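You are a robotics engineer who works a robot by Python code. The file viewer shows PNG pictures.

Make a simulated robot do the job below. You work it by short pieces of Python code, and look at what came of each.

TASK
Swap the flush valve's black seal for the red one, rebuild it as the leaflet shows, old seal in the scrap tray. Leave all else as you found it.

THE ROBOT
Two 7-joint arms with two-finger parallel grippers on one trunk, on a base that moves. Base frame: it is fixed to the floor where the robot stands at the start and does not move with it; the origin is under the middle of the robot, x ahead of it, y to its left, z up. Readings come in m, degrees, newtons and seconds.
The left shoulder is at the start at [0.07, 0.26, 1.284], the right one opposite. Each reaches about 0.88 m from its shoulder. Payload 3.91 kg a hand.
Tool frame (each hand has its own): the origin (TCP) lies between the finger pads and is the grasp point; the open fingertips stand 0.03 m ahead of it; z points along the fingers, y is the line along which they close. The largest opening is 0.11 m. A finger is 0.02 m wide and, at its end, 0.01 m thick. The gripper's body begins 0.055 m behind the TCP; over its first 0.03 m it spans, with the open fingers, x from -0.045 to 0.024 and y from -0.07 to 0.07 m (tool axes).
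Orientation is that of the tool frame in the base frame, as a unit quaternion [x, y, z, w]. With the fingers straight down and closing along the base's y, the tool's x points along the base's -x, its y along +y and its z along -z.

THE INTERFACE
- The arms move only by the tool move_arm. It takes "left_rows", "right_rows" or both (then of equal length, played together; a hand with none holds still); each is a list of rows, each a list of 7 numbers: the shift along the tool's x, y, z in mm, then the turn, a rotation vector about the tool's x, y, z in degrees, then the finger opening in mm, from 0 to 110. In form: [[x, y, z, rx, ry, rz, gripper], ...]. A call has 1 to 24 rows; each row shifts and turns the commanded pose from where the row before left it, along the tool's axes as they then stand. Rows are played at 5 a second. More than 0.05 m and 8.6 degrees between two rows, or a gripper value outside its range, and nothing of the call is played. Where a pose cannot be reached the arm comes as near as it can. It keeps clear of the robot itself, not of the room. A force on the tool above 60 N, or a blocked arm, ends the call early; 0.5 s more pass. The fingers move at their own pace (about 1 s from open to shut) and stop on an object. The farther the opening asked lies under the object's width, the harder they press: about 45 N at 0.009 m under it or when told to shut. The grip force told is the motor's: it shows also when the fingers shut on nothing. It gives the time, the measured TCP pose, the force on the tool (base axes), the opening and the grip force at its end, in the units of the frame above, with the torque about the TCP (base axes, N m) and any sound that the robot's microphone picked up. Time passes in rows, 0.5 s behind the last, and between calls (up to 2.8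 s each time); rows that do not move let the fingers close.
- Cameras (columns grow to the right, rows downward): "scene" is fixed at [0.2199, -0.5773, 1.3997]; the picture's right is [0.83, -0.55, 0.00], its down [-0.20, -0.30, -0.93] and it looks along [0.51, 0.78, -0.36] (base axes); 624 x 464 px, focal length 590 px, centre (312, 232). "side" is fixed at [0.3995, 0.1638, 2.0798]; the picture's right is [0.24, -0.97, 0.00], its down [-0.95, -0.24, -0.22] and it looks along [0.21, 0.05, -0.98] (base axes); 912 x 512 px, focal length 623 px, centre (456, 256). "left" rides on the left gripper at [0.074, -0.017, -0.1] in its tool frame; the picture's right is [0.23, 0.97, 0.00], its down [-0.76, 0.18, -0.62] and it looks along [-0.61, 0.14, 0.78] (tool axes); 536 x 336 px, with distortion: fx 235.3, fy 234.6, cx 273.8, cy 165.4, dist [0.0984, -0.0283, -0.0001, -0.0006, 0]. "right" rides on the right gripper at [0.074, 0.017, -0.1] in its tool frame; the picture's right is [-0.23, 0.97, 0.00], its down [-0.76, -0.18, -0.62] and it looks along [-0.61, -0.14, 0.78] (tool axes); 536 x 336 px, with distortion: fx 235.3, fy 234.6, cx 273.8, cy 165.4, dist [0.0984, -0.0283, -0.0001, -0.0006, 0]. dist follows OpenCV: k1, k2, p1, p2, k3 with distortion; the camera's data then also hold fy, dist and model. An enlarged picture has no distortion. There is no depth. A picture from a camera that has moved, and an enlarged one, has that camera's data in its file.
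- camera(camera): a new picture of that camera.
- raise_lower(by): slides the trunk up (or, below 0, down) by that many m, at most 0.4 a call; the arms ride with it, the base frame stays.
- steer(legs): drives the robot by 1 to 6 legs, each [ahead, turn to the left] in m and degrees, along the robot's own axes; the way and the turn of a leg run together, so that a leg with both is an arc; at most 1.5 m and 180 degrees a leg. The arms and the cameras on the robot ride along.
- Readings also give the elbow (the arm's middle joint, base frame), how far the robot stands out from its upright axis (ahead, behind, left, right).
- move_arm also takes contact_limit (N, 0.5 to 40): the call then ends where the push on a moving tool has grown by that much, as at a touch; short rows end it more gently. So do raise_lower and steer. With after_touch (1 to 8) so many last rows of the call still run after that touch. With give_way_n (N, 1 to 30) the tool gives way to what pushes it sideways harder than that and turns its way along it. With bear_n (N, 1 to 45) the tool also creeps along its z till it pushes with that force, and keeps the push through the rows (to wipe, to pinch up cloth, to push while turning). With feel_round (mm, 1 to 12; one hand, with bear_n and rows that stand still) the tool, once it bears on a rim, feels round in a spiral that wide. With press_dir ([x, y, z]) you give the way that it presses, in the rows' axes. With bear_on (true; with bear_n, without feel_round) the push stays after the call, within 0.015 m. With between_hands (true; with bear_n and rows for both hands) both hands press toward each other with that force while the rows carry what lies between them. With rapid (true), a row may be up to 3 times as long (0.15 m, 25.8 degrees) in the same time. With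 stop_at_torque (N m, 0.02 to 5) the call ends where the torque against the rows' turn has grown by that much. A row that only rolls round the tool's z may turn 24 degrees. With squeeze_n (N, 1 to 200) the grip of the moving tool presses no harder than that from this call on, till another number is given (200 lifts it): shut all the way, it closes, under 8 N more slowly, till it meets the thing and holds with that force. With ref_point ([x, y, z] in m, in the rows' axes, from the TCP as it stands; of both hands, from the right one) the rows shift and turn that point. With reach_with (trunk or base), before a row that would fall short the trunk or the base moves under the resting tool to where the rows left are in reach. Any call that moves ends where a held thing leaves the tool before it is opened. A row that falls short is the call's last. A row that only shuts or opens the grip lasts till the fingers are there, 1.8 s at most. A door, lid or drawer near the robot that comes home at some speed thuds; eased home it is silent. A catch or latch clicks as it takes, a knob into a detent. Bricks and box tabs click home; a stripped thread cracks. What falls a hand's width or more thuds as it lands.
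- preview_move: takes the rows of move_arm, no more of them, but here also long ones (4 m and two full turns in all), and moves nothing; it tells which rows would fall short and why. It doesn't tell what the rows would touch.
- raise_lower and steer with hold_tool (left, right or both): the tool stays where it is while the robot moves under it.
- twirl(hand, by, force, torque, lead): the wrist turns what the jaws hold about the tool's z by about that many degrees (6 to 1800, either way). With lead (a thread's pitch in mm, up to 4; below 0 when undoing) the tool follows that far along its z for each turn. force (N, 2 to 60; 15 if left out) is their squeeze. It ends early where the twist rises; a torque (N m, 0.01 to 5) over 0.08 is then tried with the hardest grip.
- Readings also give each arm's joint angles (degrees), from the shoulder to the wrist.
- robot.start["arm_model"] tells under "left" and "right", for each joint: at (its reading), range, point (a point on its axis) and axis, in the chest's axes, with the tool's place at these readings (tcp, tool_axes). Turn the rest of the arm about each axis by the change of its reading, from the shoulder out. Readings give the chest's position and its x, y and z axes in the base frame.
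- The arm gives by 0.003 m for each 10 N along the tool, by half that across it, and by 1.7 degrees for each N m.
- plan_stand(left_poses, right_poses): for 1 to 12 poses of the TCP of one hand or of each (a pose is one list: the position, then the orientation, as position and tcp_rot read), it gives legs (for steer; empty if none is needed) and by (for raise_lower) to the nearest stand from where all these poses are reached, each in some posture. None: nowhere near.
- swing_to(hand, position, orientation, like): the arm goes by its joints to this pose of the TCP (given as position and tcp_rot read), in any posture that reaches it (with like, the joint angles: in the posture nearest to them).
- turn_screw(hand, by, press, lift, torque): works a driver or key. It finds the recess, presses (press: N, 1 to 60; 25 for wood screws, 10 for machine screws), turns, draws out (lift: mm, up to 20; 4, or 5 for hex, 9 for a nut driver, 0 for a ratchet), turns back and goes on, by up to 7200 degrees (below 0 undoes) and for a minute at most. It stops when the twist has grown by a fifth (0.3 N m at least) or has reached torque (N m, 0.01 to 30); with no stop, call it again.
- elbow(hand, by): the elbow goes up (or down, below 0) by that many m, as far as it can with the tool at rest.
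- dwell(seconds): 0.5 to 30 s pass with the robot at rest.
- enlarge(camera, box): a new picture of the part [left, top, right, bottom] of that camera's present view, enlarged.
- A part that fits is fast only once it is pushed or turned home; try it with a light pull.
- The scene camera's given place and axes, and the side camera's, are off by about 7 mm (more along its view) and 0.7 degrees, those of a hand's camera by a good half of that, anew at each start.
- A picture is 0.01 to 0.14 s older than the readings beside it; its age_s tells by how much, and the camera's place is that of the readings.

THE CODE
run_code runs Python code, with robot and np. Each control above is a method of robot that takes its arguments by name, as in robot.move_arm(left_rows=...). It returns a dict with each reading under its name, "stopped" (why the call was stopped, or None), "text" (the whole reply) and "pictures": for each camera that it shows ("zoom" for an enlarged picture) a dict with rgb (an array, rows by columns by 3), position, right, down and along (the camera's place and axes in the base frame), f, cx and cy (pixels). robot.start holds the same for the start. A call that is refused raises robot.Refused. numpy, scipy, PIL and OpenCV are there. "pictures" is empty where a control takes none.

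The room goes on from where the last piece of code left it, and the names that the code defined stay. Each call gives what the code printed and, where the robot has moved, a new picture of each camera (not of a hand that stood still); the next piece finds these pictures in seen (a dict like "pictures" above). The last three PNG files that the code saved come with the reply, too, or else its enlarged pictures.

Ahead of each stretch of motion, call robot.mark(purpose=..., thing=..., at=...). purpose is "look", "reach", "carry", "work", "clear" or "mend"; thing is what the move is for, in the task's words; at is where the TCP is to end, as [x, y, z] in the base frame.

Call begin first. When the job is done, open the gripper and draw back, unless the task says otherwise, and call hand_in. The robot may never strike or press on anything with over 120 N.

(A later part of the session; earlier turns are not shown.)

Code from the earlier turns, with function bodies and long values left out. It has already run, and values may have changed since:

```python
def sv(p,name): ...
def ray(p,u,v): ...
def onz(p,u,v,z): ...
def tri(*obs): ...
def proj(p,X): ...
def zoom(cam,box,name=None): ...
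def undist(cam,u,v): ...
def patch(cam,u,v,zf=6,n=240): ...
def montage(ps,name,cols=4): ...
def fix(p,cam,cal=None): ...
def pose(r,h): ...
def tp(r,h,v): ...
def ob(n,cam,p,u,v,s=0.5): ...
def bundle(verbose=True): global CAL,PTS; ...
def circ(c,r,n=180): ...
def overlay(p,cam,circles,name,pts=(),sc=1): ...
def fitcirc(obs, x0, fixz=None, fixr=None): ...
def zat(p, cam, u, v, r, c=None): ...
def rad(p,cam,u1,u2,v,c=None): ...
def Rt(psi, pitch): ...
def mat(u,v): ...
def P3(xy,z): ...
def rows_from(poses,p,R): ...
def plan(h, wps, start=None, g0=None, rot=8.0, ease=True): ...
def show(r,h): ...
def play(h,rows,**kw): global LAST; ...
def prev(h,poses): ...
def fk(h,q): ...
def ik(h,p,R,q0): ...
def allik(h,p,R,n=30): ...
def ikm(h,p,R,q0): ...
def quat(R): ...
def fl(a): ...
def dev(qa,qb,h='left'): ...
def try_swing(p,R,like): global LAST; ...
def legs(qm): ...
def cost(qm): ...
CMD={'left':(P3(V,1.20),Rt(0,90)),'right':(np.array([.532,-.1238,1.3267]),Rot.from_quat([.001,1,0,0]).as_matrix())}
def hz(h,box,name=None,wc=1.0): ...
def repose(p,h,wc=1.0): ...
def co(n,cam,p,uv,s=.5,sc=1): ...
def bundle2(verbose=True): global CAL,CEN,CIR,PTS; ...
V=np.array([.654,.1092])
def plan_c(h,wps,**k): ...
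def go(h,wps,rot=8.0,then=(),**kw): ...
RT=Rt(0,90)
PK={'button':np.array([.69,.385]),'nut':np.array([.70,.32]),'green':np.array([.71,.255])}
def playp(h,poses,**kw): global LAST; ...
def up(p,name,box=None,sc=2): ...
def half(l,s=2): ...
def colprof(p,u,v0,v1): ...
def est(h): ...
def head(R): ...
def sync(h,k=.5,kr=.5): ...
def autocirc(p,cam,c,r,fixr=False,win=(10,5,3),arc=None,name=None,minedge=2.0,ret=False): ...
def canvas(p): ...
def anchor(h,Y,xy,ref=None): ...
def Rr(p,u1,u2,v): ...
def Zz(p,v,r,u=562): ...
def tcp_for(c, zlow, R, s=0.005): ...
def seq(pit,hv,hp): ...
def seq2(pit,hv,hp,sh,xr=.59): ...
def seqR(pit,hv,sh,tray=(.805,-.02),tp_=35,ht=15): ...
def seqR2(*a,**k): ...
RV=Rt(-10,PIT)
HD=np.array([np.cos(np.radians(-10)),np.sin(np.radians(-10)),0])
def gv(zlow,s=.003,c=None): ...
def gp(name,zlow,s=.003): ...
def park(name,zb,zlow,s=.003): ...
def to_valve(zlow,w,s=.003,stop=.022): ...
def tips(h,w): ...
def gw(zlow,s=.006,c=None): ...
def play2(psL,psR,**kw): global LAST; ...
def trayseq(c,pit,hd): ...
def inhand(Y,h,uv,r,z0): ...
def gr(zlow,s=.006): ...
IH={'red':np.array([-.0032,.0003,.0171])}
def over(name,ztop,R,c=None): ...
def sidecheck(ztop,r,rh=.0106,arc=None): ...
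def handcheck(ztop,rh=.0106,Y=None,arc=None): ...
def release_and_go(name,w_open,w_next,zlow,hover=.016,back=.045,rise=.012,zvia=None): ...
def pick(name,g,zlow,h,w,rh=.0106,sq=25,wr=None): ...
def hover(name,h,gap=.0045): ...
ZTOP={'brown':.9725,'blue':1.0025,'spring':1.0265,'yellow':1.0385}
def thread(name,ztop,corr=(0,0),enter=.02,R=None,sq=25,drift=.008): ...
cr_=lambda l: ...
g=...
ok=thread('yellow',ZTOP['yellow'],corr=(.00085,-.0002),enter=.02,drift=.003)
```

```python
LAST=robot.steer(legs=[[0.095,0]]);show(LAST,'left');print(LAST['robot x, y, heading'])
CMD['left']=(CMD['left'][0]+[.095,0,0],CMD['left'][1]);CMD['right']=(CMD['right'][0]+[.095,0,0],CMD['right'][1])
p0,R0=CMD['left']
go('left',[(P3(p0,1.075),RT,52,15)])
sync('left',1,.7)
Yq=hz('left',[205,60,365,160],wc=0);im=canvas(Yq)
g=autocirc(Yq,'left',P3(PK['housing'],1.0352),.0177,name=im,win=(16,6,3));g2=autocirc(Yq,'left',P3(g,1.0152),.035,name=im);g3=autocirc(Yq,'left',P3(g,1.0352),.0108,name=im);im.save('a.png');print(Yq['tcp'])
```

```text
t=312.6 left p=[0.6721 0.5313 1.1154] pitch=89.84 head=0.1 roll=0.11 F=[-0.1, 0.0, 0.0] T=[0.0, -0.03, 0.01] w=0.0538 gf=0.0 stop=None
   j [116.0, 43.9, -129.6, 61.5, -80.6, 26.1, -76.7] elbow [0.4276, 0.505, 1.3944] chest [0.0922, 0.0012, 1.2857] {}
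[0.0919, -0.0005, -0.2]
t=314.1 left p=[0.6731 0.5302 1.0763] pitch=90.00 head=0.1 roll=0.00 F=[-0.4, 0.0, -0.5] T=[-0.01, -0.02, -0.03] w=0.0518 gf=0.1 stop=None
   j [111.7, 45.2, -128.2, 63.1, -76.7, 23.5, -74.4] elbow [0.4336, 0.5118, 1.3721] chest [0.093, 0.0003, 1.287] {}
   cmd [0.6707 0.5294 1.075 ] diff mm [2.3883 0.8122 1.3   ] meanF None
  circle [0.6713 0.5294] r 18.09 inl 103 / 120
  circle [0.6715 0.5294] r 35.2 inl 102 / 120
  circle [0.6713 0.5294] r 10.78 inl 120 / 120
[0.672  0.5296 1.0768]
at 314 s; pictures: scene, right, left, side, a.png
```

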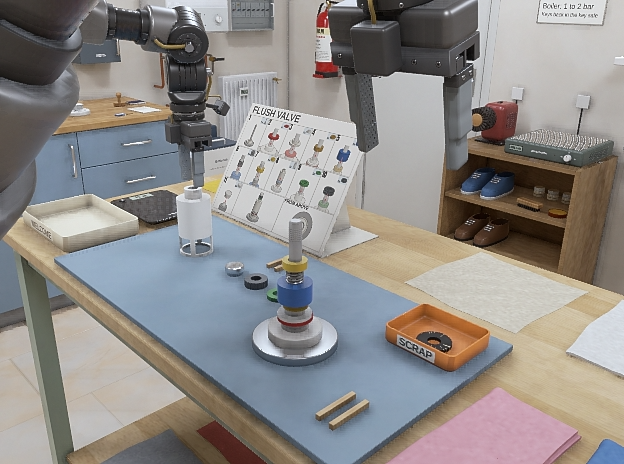

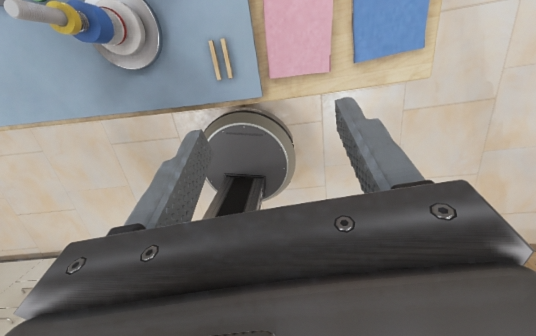

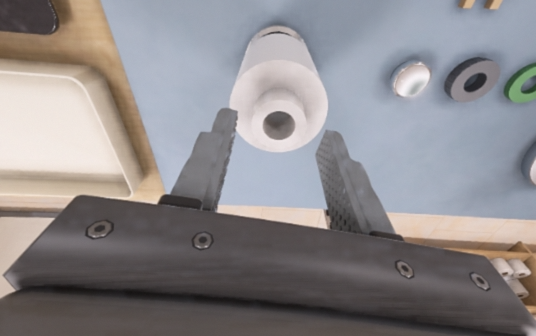

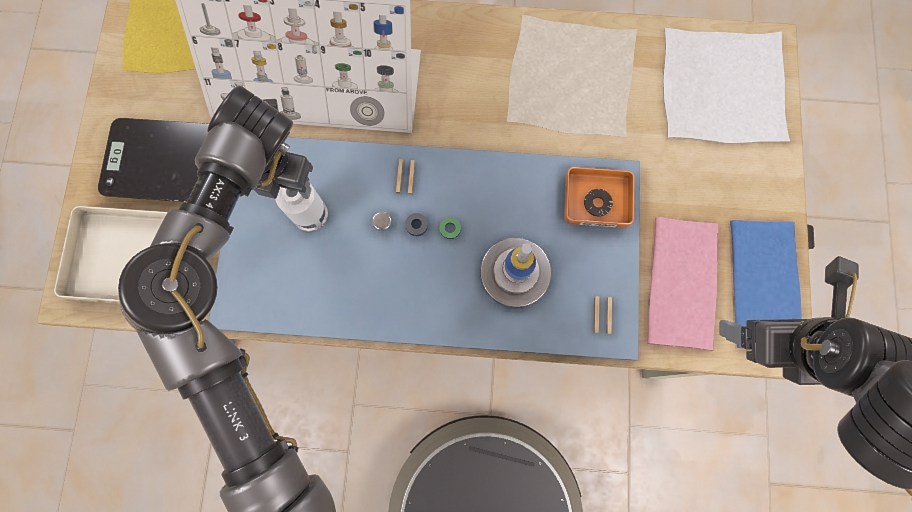

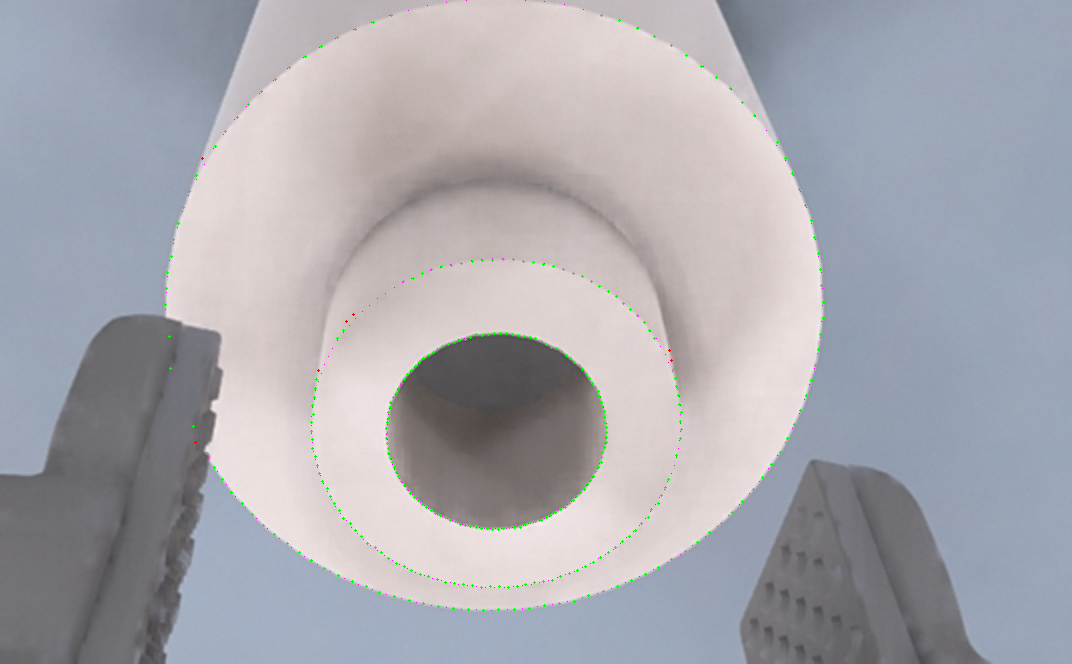

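```python
b=g[:2].copy()
go('left',[(P3(b,1.049),RT,48,12)],then=[0,0],squeeze_n=35)
Yh=hz('left',[205,85,365,185],wc=2);a=autocirc(Yh,'left',P3(b,1.0352),.0108,win=(14,5,3));IH['housing']=Yh['R'].T@(P3(a,1.0352)-Yh['tcp']);print(IH['housing']*1000)
if .033<LAST['left_gripper_width']<.037:
    robot.mark(purpose='carry',thing='valve housing',at=fl(P3(V,1.0795)))
    Vt=over('housing',1.2,RT)[:2]
    wp=[(P3(b,1.14),RT,0,35,.05),(P3([.66,.36],1.255),RT,0,40,.1),(P3(Vt+[0,.004],1.285),RT,0,36,.015),(P3(Vt,1.262),RT,0,14),(P3(Vt,1.168),RT,0,16)]
    print(robot.preview_move(left_rows=rows_from([w[:3] for w in wp],*CMD['left']))['text'])
    go('left',wp);sync('left',.4)
    Zs=zoom('scene',[225,170,375,320]);up(Zs,'a.png');Yq=hz('left',[205,85,365,185],'b.png')
```

```text
t=316.3 left p=[0.6715 0.5288 1.0495] pitch=90.00 head=0.1 roll=0.00 F=[-0.3, -0.3, -0.5] T=[0.01, -0.01, 0.02] w=0.0345 gf=28.8 stop=None
   j [108.6, 45.9, -127.4, 63.8, -74.1, 21.9, -73.2] elbow [0.4353, 0.5176, 1.3599] chest [0.0929, 0.0005, 1.287] {}
   cmd [0.6713 0.5294 1.049 ] diff mm [ 0.1666 -0.6402  0.5   ] meanF [0.12, 0.15, -0.24]
  circle [0.6696 0.5289] r 10.85 inl 118 / 120
[-1.5272  0.2489 13.925 ]
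every row is in reach
t=321.4 left p=[0.6552 0.11   1.1672] pitch=89.89 head=0.1 roll=-0.00 F=[-0.3, -0.2, -0.5] T=[-0.02, -0.05, 0.02] w=0.0348 gf=28.6 stop=None
   j [123.5, 8.0, -121.7, 86.7, -65.5, 34.6, -13.1] elbow [0.487, 0.2847, 1.4818] chest [0.0931, 0.0003, 1.2875] {}
   cmd [0.6555 0.1094 1.168 ] diff mm [-0.3272  0.5511 -0.8   ] meanF None
at 321 s; pictures: scene, left, side, a.png, b.png
```

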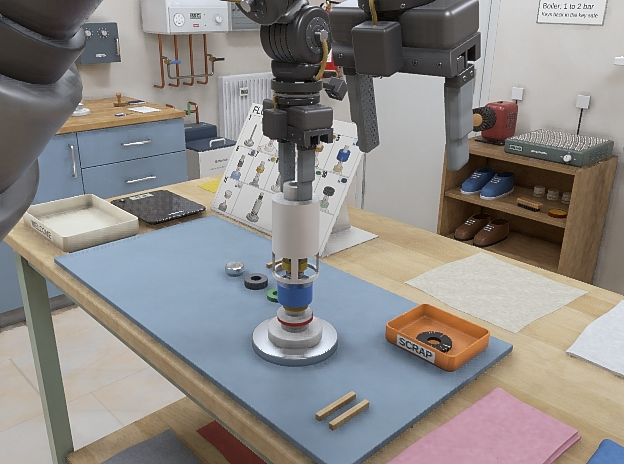

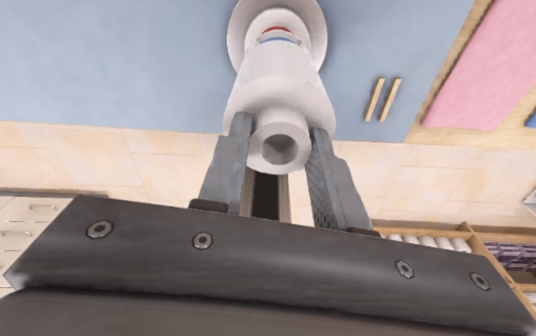

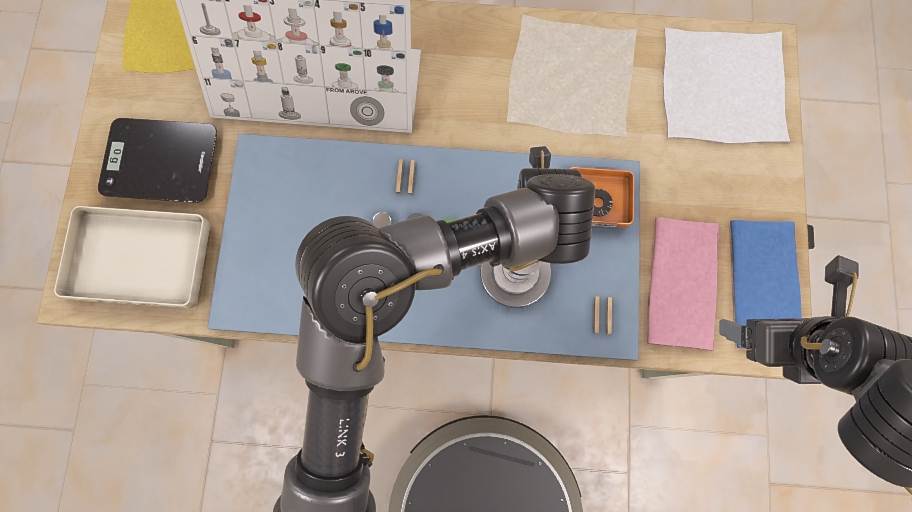

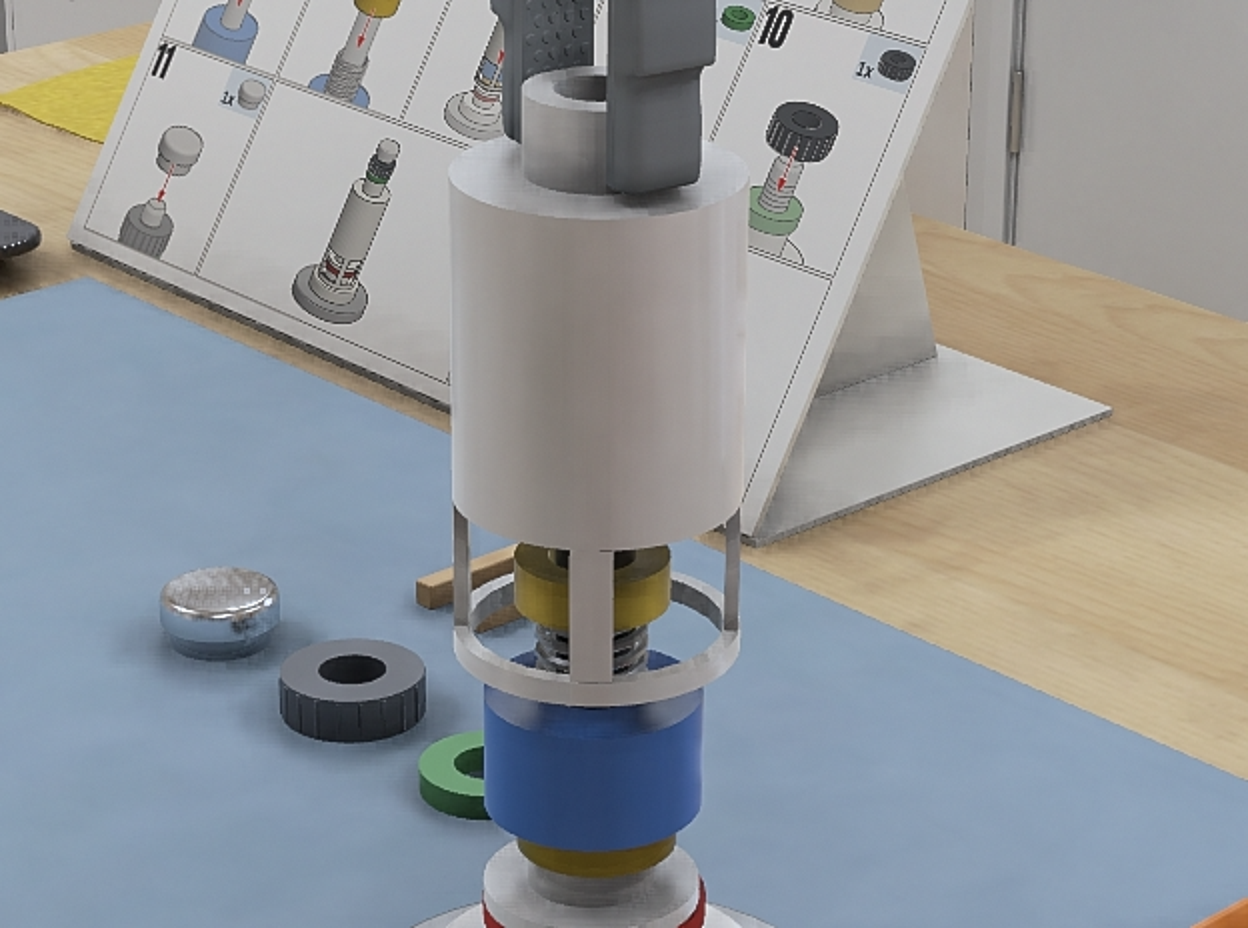

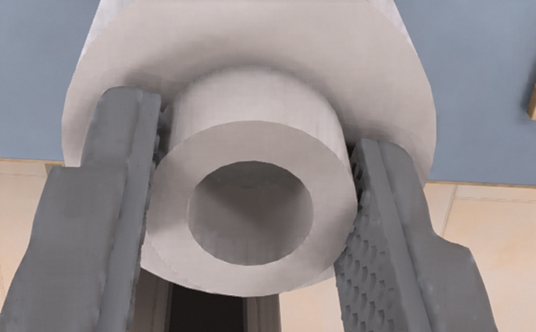

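```python
print('top',Rr(Zs,447,750,175),'bottom',Rr(Zs,454,741,640))
Yb=hz('left',[205,0,345,88]);im=canvas(Yb)
bb=autocirc(Yb,'left',P3(V,.9075),.0673,name=im,win=(8,4,2),arc=[(-120,-30),(30,120)]);pp=autocirc(Yb,'left',P3(V,.9235),.0425,name=im,win=(6,3,2),arc=[(-80,80)]);im.save('a.png')
zt=CMD['left'][0][2]-.0139
nn=autocirc(Yq,'left',P3(V,Yq['tcp'][2]-.0139),.0108,win=(14,5,3));print(Yq['tcp'],Yb['tcp'])
Zq=zoom('side',[470,230,622,315],'b.png');Yr=zoom('right',[0,0,180,113],'c.png')
```

```text
top [34.97  0.7 ] bottom [34.83  0.66]
  circle [0.6541 0.1084] r 67.1 inl 44 / 60
  circle [0.6566 0.109 ] r 41.74 inl 38 / 54
  circle [0.6541 0.11  ] r 10.82 inl 111 / 120
[0.6551 0.1102 1.1674] [0.6551 0.1102 1.1674]
at 321 s; pictures: a.png, b.png, c.png
```

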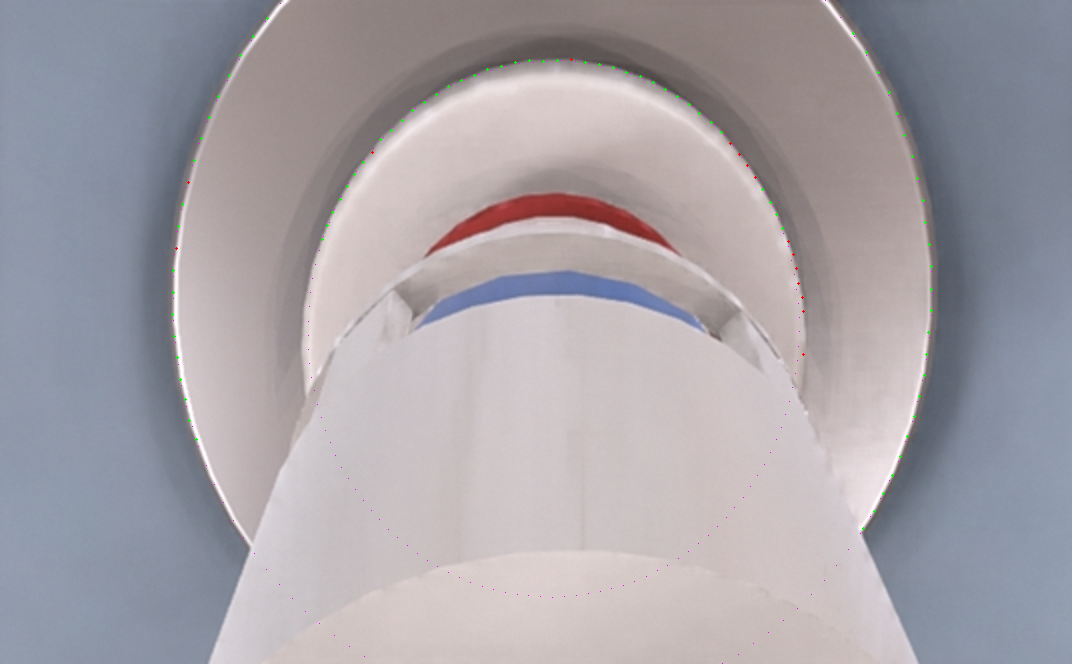

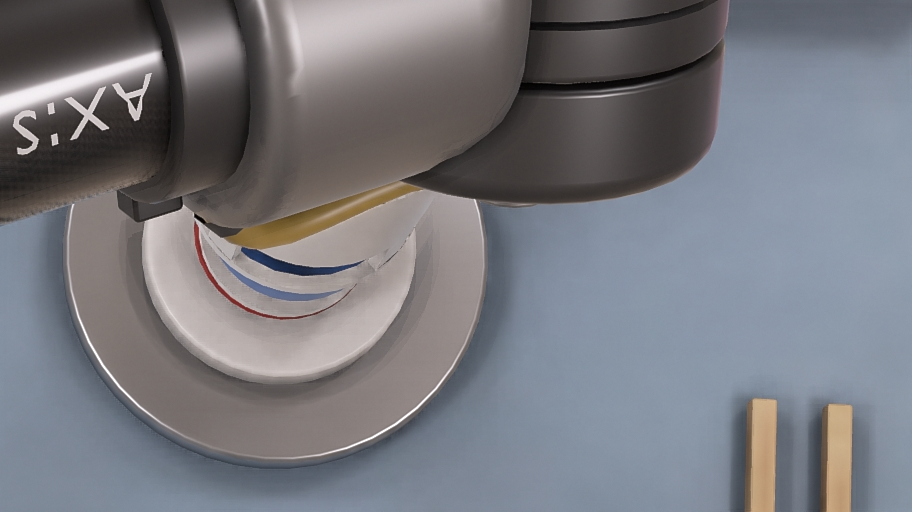

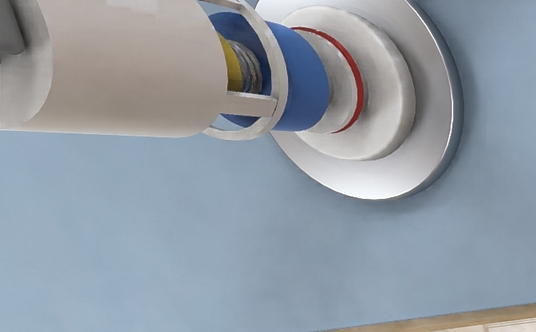

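```python
p0,R0=CMD['left'];c=p0[:2]+[-.0007,-.0006]
go('left',[(P3(c,1.162),RT,0,5),(P3(c,1.115),RT,0,4.8)],contact_limit=8)
Yq=hz('left',[205,85,365,185],'b.png');Zs=zoom('scene',[225,200,375,350],'a.png')
```

```text
code10:46: RuntimeWarning: invalid value encountered in arcsin
  print(f"t={r['time']:.1f} {h} p={p} pitch={np.degrees(np.arcsin(-z[2])):.2f} head={np.degrees(np.arctan2(R[0,1],-R[1,1])):.1f} roll={np.degrees(np.arcsin(R[2,1])):.2f} F={r[h+'_ft_force']} T={r[h+'_wrist_torque']} w={r[h+'_gripper_width']} gf={r[h+'_finger_force']} stop={r['stopped']}")
t=324.1 left p=[0.6554 0.1091 1.1142] pitch=nan head=0.2 roll=0.00 F=[0.0, 0.8, -1.3] T=[0.0, -0.02, -0.03] w=0.0348 gf=29.1 stop=None
   j [118.0, 8.5, -122.0, 88.7, -63.2, 28.3, -10.9] elbow [0.5025, 0.293, 1.4491] chest [0.0929, 0.0001, 1.2875] {}
   cmd [0.6546 0.1092 1.115 ] diff mm [ 0.7771 -0.1196 -0.8   ] meanF None
at 324 s; pictures: scene, left, side, b.png, a.png
```

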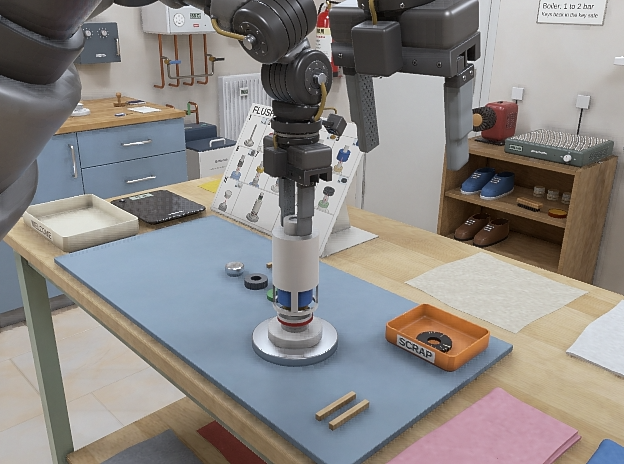

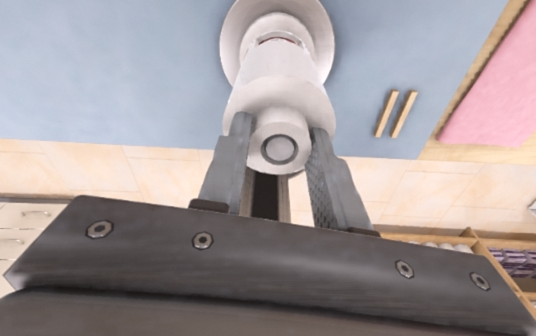

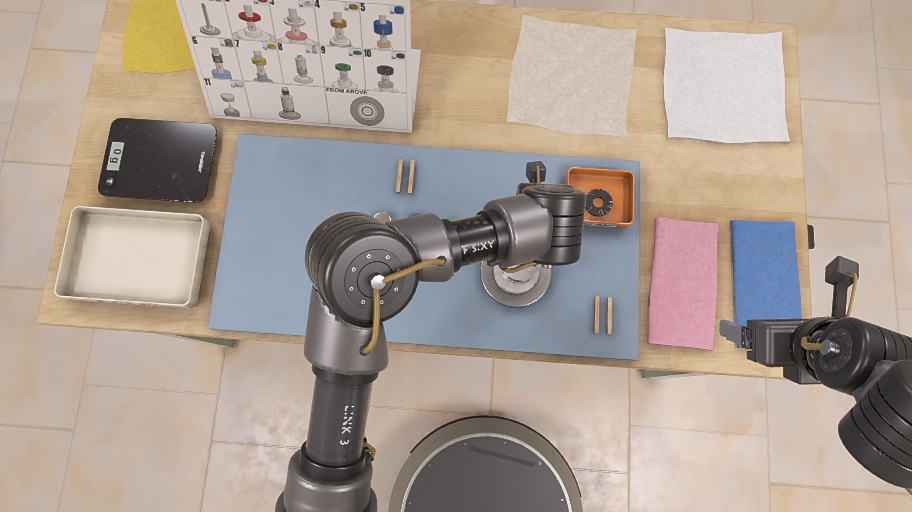

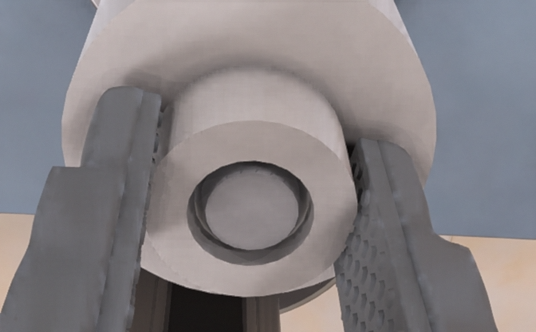

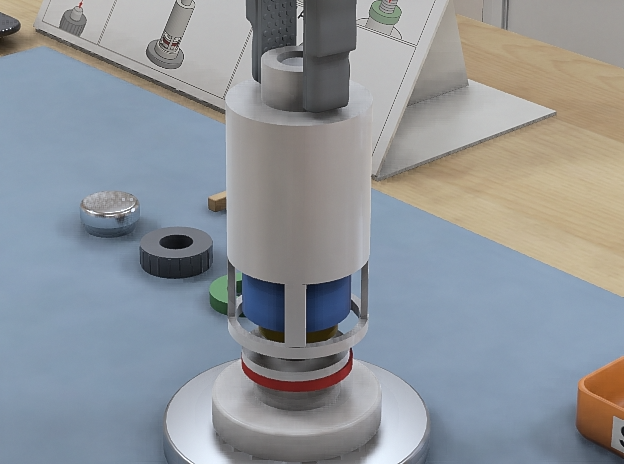

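```python
def show(r,h):
    p,R=pose(r,h);z=R[:,2]
    print(f"t={r['time']:.1f} {h} p={p} pitch={np.degrees(np.arcsin(np.clip(-z[2],-1,1))):.2f} head={head(R):.1f} roll={np.degrees(np.arcsin(R[2,1])):.2f} F={r[h+'_ft_force']} T={r[h+'_wrist_torque']} w={r[h+'_gripper_width']} gf={r[h+'_finger_force']} stop={r['stopped']}")
    print('   j',r[h+'_joint angles'],'chest',r['chest position'],{k:r[k] for k in r if 'heard' in k})
p0,R0=CMD['left']
go('left',[(P3(p0,1.084),RT,0,5),(P3(p0,1.0765),RT,0,2.5)],contact_limit=7)
Zs=zoom('scene',[245,295,345,370],'c.png')
if pose(LAST,'left')[0][2]<1.0822:
    robot.mark(purpose='clear',thing='valve housing',at=fl(P3(V,1.15)))
    p0,R0=CMD['left'];go('left',[(P3(p0,1.0795),RT,0,2)],then=[52])
    b=PK['green'];robot.mark(purpose='reach',thing='green washer',at=fl(P3(b,.926)))
    go('left',[(P3(p0,1.135),RT,52,22),(P3(p0,1.158),RT,54,25,.012),(P3([.69,.235],1.155),RT,54,40,.05),(P3(b,1.04),RT,54,40,.05),(P3(b,.945),RT,54,28)])
    sync('left',.5)
    Yq=hz('left',[205,60,365,160]);g=autocirc(Yq,'left',P3(b,.9022),.0207,name='a.png',win=(16,6,3));print(Yq['tcp'])
    Zs=zoom('scene',[220,200,380,380],'b.png')
```

```text
t=327.0 left p=[0.6547 0.1089 1.0792] pitch=90.00 head=0.1 roll=0.00 F=[-0.8, 0.1, 0.4] T=[-0.01, -0.03, 0.01] w=0.0348 gf=28.7 stop=stopped in row 10 (left hand): the force on the tool changed by as much as was asked; the commanded pose now lies on the row's line, as far along as the tool got
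   j [114.2, 8.5, -122.5, 88.9, -61.7, 24.4, -10.3] chest [0.0927, 0.0003, 1.2874] {}
   cmd [0.6546 0.1092 1.0792] diff mm [ 0.0771 -0.3196  0.    ] meanF None
t=327.8 left p=[0.6556 0.1075 1.0788] pitch=90.00 head=0.1 roll=0.00 F=[-0.4, 0.5, -0.3] T=[0.01, -0.01, 0.01] w=0.0514 gf=0.1 stop=None
   j [114.3, 8.5, -122.5, 88.9, -61.7, 24.5, -10.3] chest [0.0929, 0.0002, 1.2875] {}
   cmd [0.6546 0.1092 1.0795] diff mm [ 0.9771 -1.7196 -0.7   ] meanF None
t=331.1 left p=[0.7113 0.2527 0.9431] pitch=89.84 head=0.1 roll=0.11 F=[0.8, 0.4, 0.2] T=[0.01, 0.0, 0.02] w=0.0537 gf=0.1 stop=None
   j [96.3, 20.3, -124.6, 71.9, -60.4, 15.3, -36.2] chest [0.0929, -0.0, 1.2873] {}
   cmd [0.7089 0.254  0.945 ] diff mm [ 2.385  -1.3202 -1.9   ] meanF None
  circle [0.7085 0.2531] r 21.19 inl 118 / 120
[0.7099 0.253  0.9438]
at 331 s; pictures: scene, left, side, c.png, a.png, b.png
```

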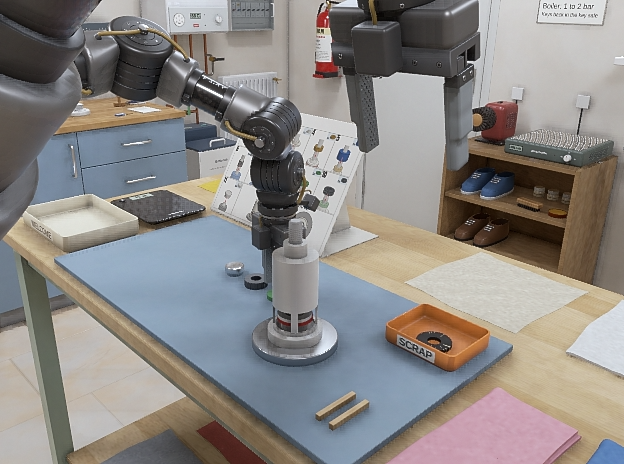

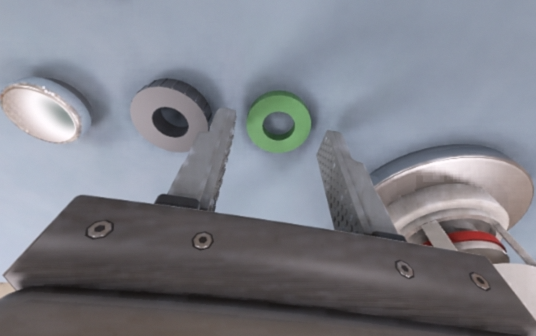

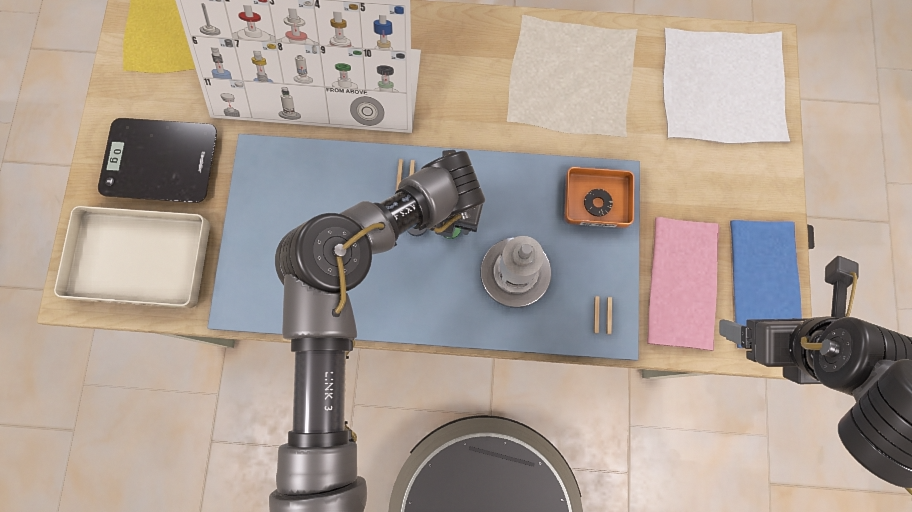

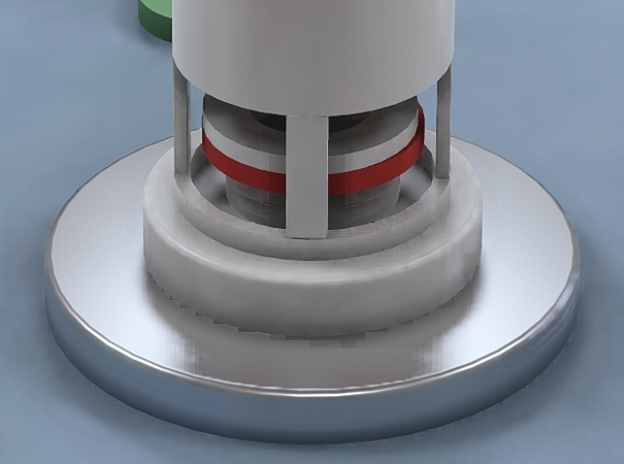

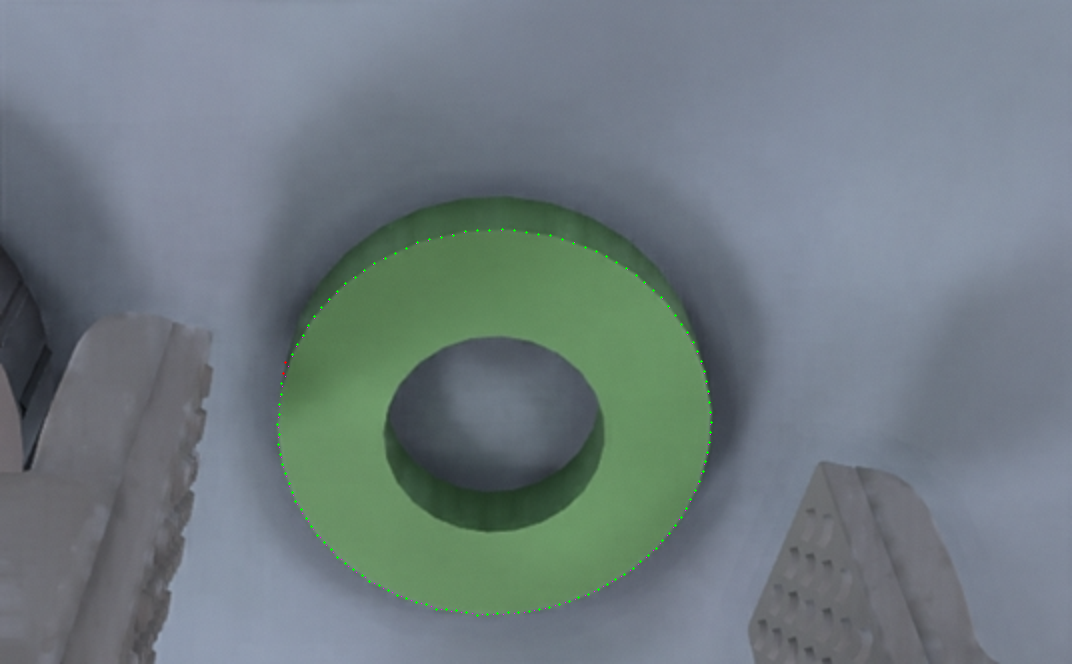

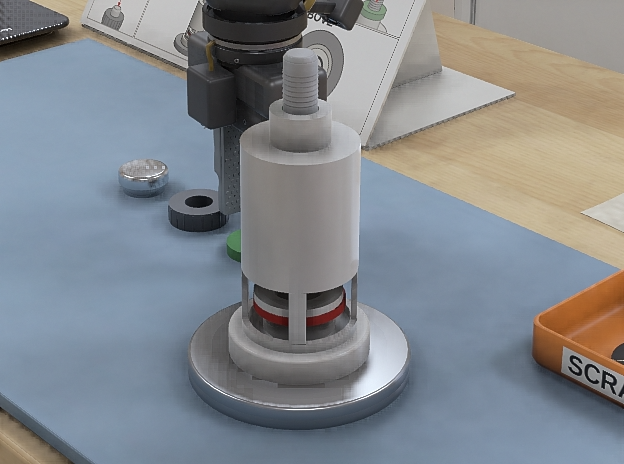

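```python
c,C=CMD['left'];b=c[:2]+g[:2]-Yq['tcp'][:2]+[.0005,0]
go('left',[(P3(b,.932),RT,52,10),(P3(b,.9262),RT,52,4)],then=[0,0],squeeze_n=25)
Yg=hz('left',[205,70,365,170],wc=2);zt=Yg['tcp'][2]-.0238
a=autocirc(Yg,'left',P3(b,zt),.0107,win=(14,5,3),name='c.png');IH['green']=Yg['R'].T@(P3(a,zt)-Yg['tcp']);print(IH['green']*1000)
if .038<LAST['left_gripper_width']<.043:
    robot.mark(purpose='carry',thing='green washer',at=fl(P3(V,1.098)))
    tg=over('green',1.112,RT)
    go('left',[(P3(b,1.04),RT,0,38,.05),(P3([.69,.235],1.155),RT,0,40,.05),(tg+[0,.006,.02],RT,0,34,.016),(tg,RT,0,9)]);sync('left',.4)
    Yq=hz('left',[220,95,340,170]);up(Yq,'a.png');Zs=zoom('scene',[255,190,345,260],'b.png')
```

```text
t=333.2 left p=[0.709  0.2529 0.9247] pitch=89.89 head=0.1 roll=0.00 F=[-0.1, -0.4, 0.7] T=[-0.01, 0.0, 0.0] w=0.0402 gf=22.5 stop=None
   j [94.4, 20.1, -124.8, 70.8, -59.3, 14.3, -36.5] chest [0.093, 0.0002, 1.2873] {}
   cmd [0.7087 0.2535 0.9262] diff mm [ 0.3349 -0.601  -1.5   ] meanF [0.22, 0.2, 0.95]
  circle [0.7074 0.2533] r 10.82 inl 120 / 120
[-1.0494 -0.038  23.7979]
t=336.5 left p=[0.6542 0.1101 1.1358] pitch=89.89 head=0.1 roll=0.00 F=[-0.3, 0.1, -0.2] T=[-0.02, -0.02, 0.01] w=0.0402 gf=22.7 stop=None
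   j [118.1, 9.5, -117.5, 87.6, -68.7, 28.5, -13.3] chest [0.0929, 0.0002, 1.2873] {}
   cmd [0.655  0.1092 1.1358] diff mm [-0.8494  0.938   0.0021] meanF None
at 336 s; pictures: scene, left, side, c.png, a.png, b.png
```

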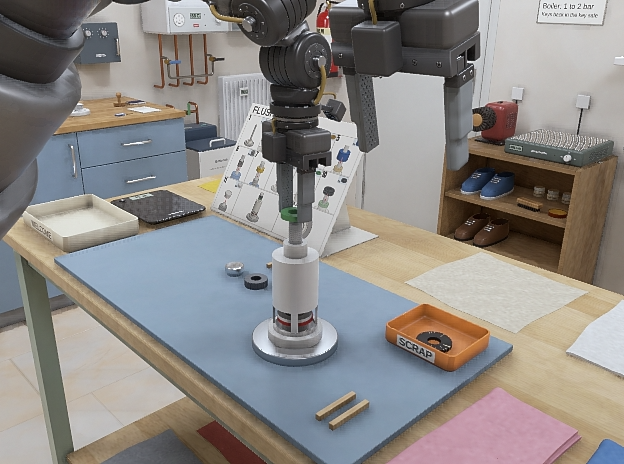

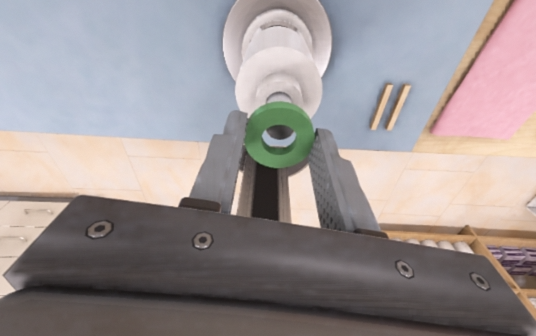

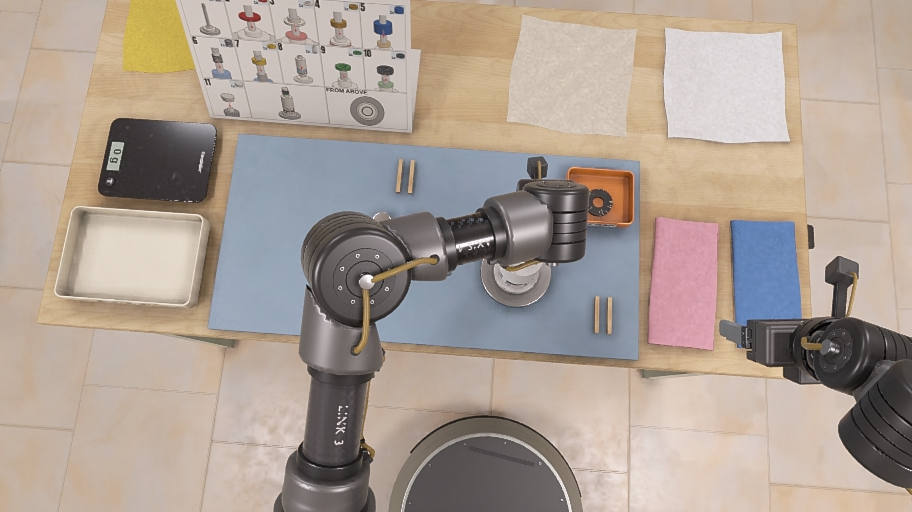

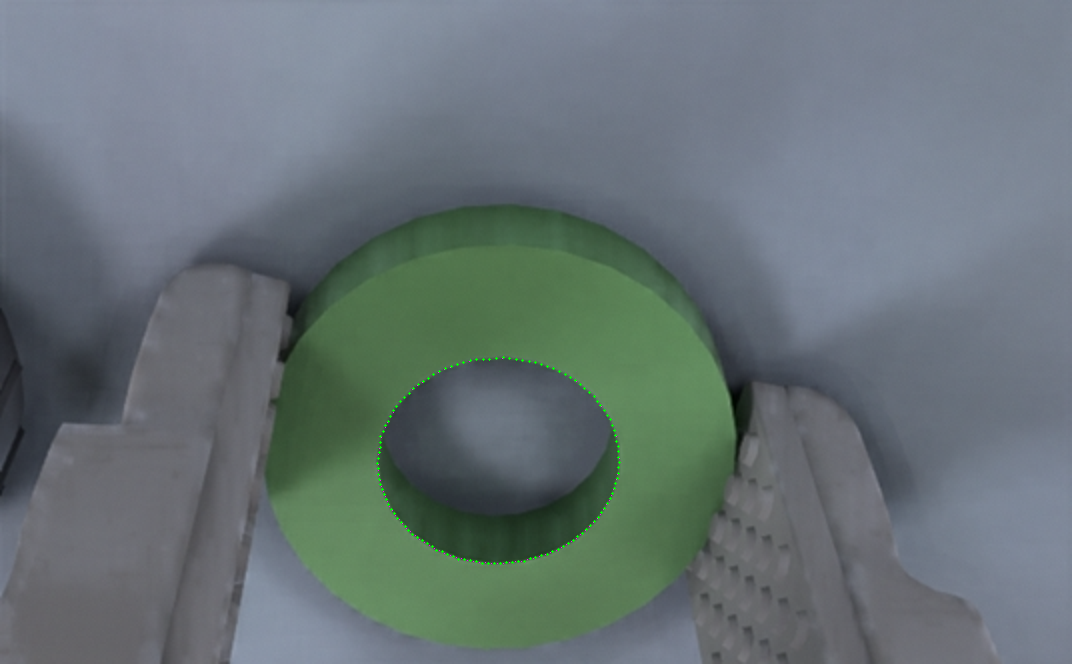

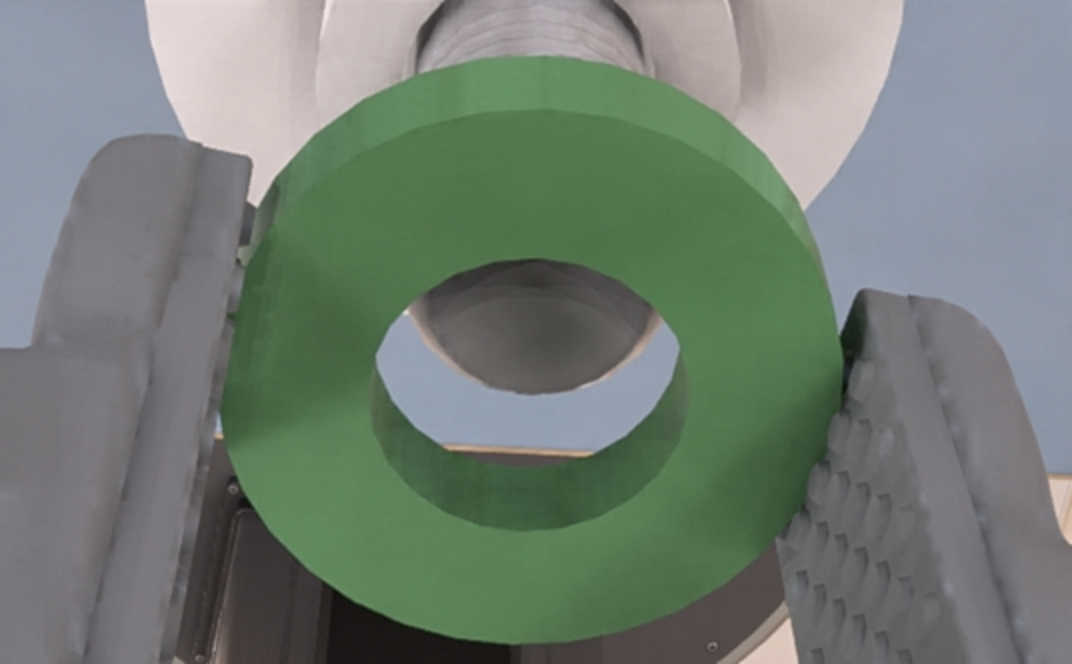

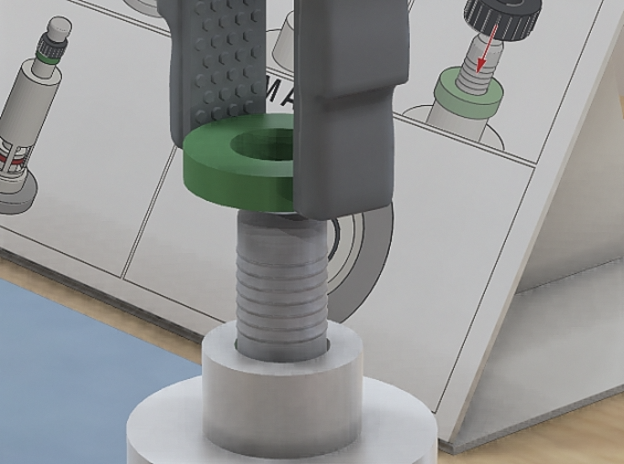

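```python
im=canvas(Yq);zt=Yq['tcp'][2]-.0238
hb=autocirc(Yq,'left',P3(V,zt),.0107,win=(14,5,3),name=im)
t=autocirc(Yq,'left',P3(V,1.0995),.0082,fixr=True,win=(10,5,3),arc=[(115,245)],name=im);im.save('a.png');print('hand',(hb[:2]-t[:2])*1000)
def lat(p,u,v):
    o,d=ray(fix(p,'scene'),u,v);e=d[:2]/np.linalg.norm(d[:2]);w=V-o[:2];return (e[0]*w[1]-e[1]*w[0])*1000
o=fix(Zs,'scene')['position'];e=(V-o[:2]);e/=np.linalg.norm(e);NS=np.array([e[1],-e[0]]);print(NS)
stem=(lat(Zs,237,270)+lat(Zs,328,270))/2;print('stem',stem,'green',lat(Zs,183,160)+20.75-stem)
```

```text
circle [0.6525 0.1098] r 10.83 inl 114 / 120
  circle [0.6535 0.1092] r 8.2 inl 40 / 44
hand [-0.9924  0.665 ]
[ 0.8446 -0.5354]
stem 0.2738334545939196 green -0.950961111526361
at 336 s; pictures: a.png
```

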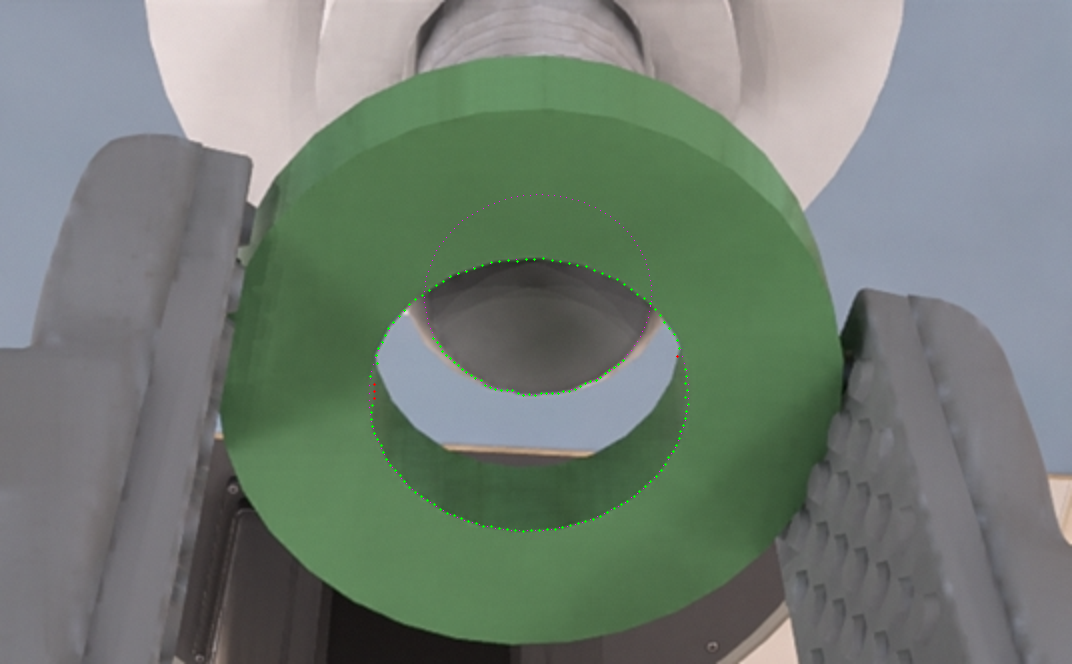

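```python
p0,R0=CMD['left'];c=p0[:2]+[.0008,-.0006]
go('left',[(P3(c,p0[2]-.002),RT,0,3),(P3(c,1.102),RT,0,4.8),(P3(c,1.0945),RT,0,2.5)],contact_limit=6)
if pose(LAST,'left')[0][2]<1.1005:
    robot.mark(purpose='clear',thing='green washer',at=fl(P3(V,1.15)))
    p0,R0=CMD['left'];go('left',[(P3(p0,1.0978),RT,0,2)],then=[56])
    b=PK['nut'];robot.mark(purpose='reach',thing='flush valve nut',at=fl(P3(b,.926)))
    R9=Rt(90,90)
    go('left',[(P3(p0,1.137),RT,56,22),(P3(p0,1.16),Rt(6,90),58,25,.012),(P3([.68,.235],1.16),Rt(40,90),60,42,.06),(P3(b,1.03),Rt(80,90),60,40,.05),(P3(b,.948),R9,60,28)])
    sync('left',.5)
    Yq=hz('left',[205,60,365,160]);g=autocirc(Yq,'left',P3(b,.9079),.0107,name='a.png',win=(16,6,3));print(Yq['tcp'])
    Zs=zoom('scene',[255,200,345,270],'b.png')
```

```text
t=338.9 left p=[0.6543 0.1086 1.0968] pitch=90.00 head=-0.3 roll=0.00 F=[-0.4, 0.2, 3.9] T=[0.05, 0.0, 0.0] w=0.0402 gf=21.9 stop=None
   j [114.0, 9.4, -118.2, 87.9, -66.7, 24.4, -12.8] chest [0.0927, 0.0002, 1.2874] {}
   cmd [0.6551 0.1089 1.0945] diff mm [-0.7965 -0.2875  2.3   ] meanF None
t=339.8 left p=[0.6544 0.1097 1.0968] pitch=90.00 head=-0.3 roll=0.00 F=[-0.2, 0.4, 0.3] T=[-0.03, -0.02, 0.0] w=0.0564 gf=0.0 stop=None
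   j [114.1, 9.5, -118.1, 88.2, -66.8, 24.4, -12.7] chest [0.0929, 0.0003, 1.2873] {}
   cmd [0.6551 0.1089 1.0978] diff mm [-0.6965  0.8125 -1.    ] meanF None
t=343.5 left p=[0.7008 0.3192 0.9488] pitch=89.68 head=89.9 roll=0.32 F=[0.3, -0.3, -0.6] T=[0.03, 0.01, -0.02] w=0.0607 gf=0.1 stop=None
   j [96.4, 29.0, -121.8, 74.0, -63.5, 12.9, 46.3] chest [0.0933, -0.0001, 1.2855] {}
   cmd [0.7003 0.3183 0.948 ] diff mm [0.5095 0.9411 0.8   ] meanF None
  circle [0.6997 0.3165] r 10.55 inl 120 / 120
[0.7007 0.3189 0.9493]
at 344 s; pictures: scene, left, side, a.png, b.png
```

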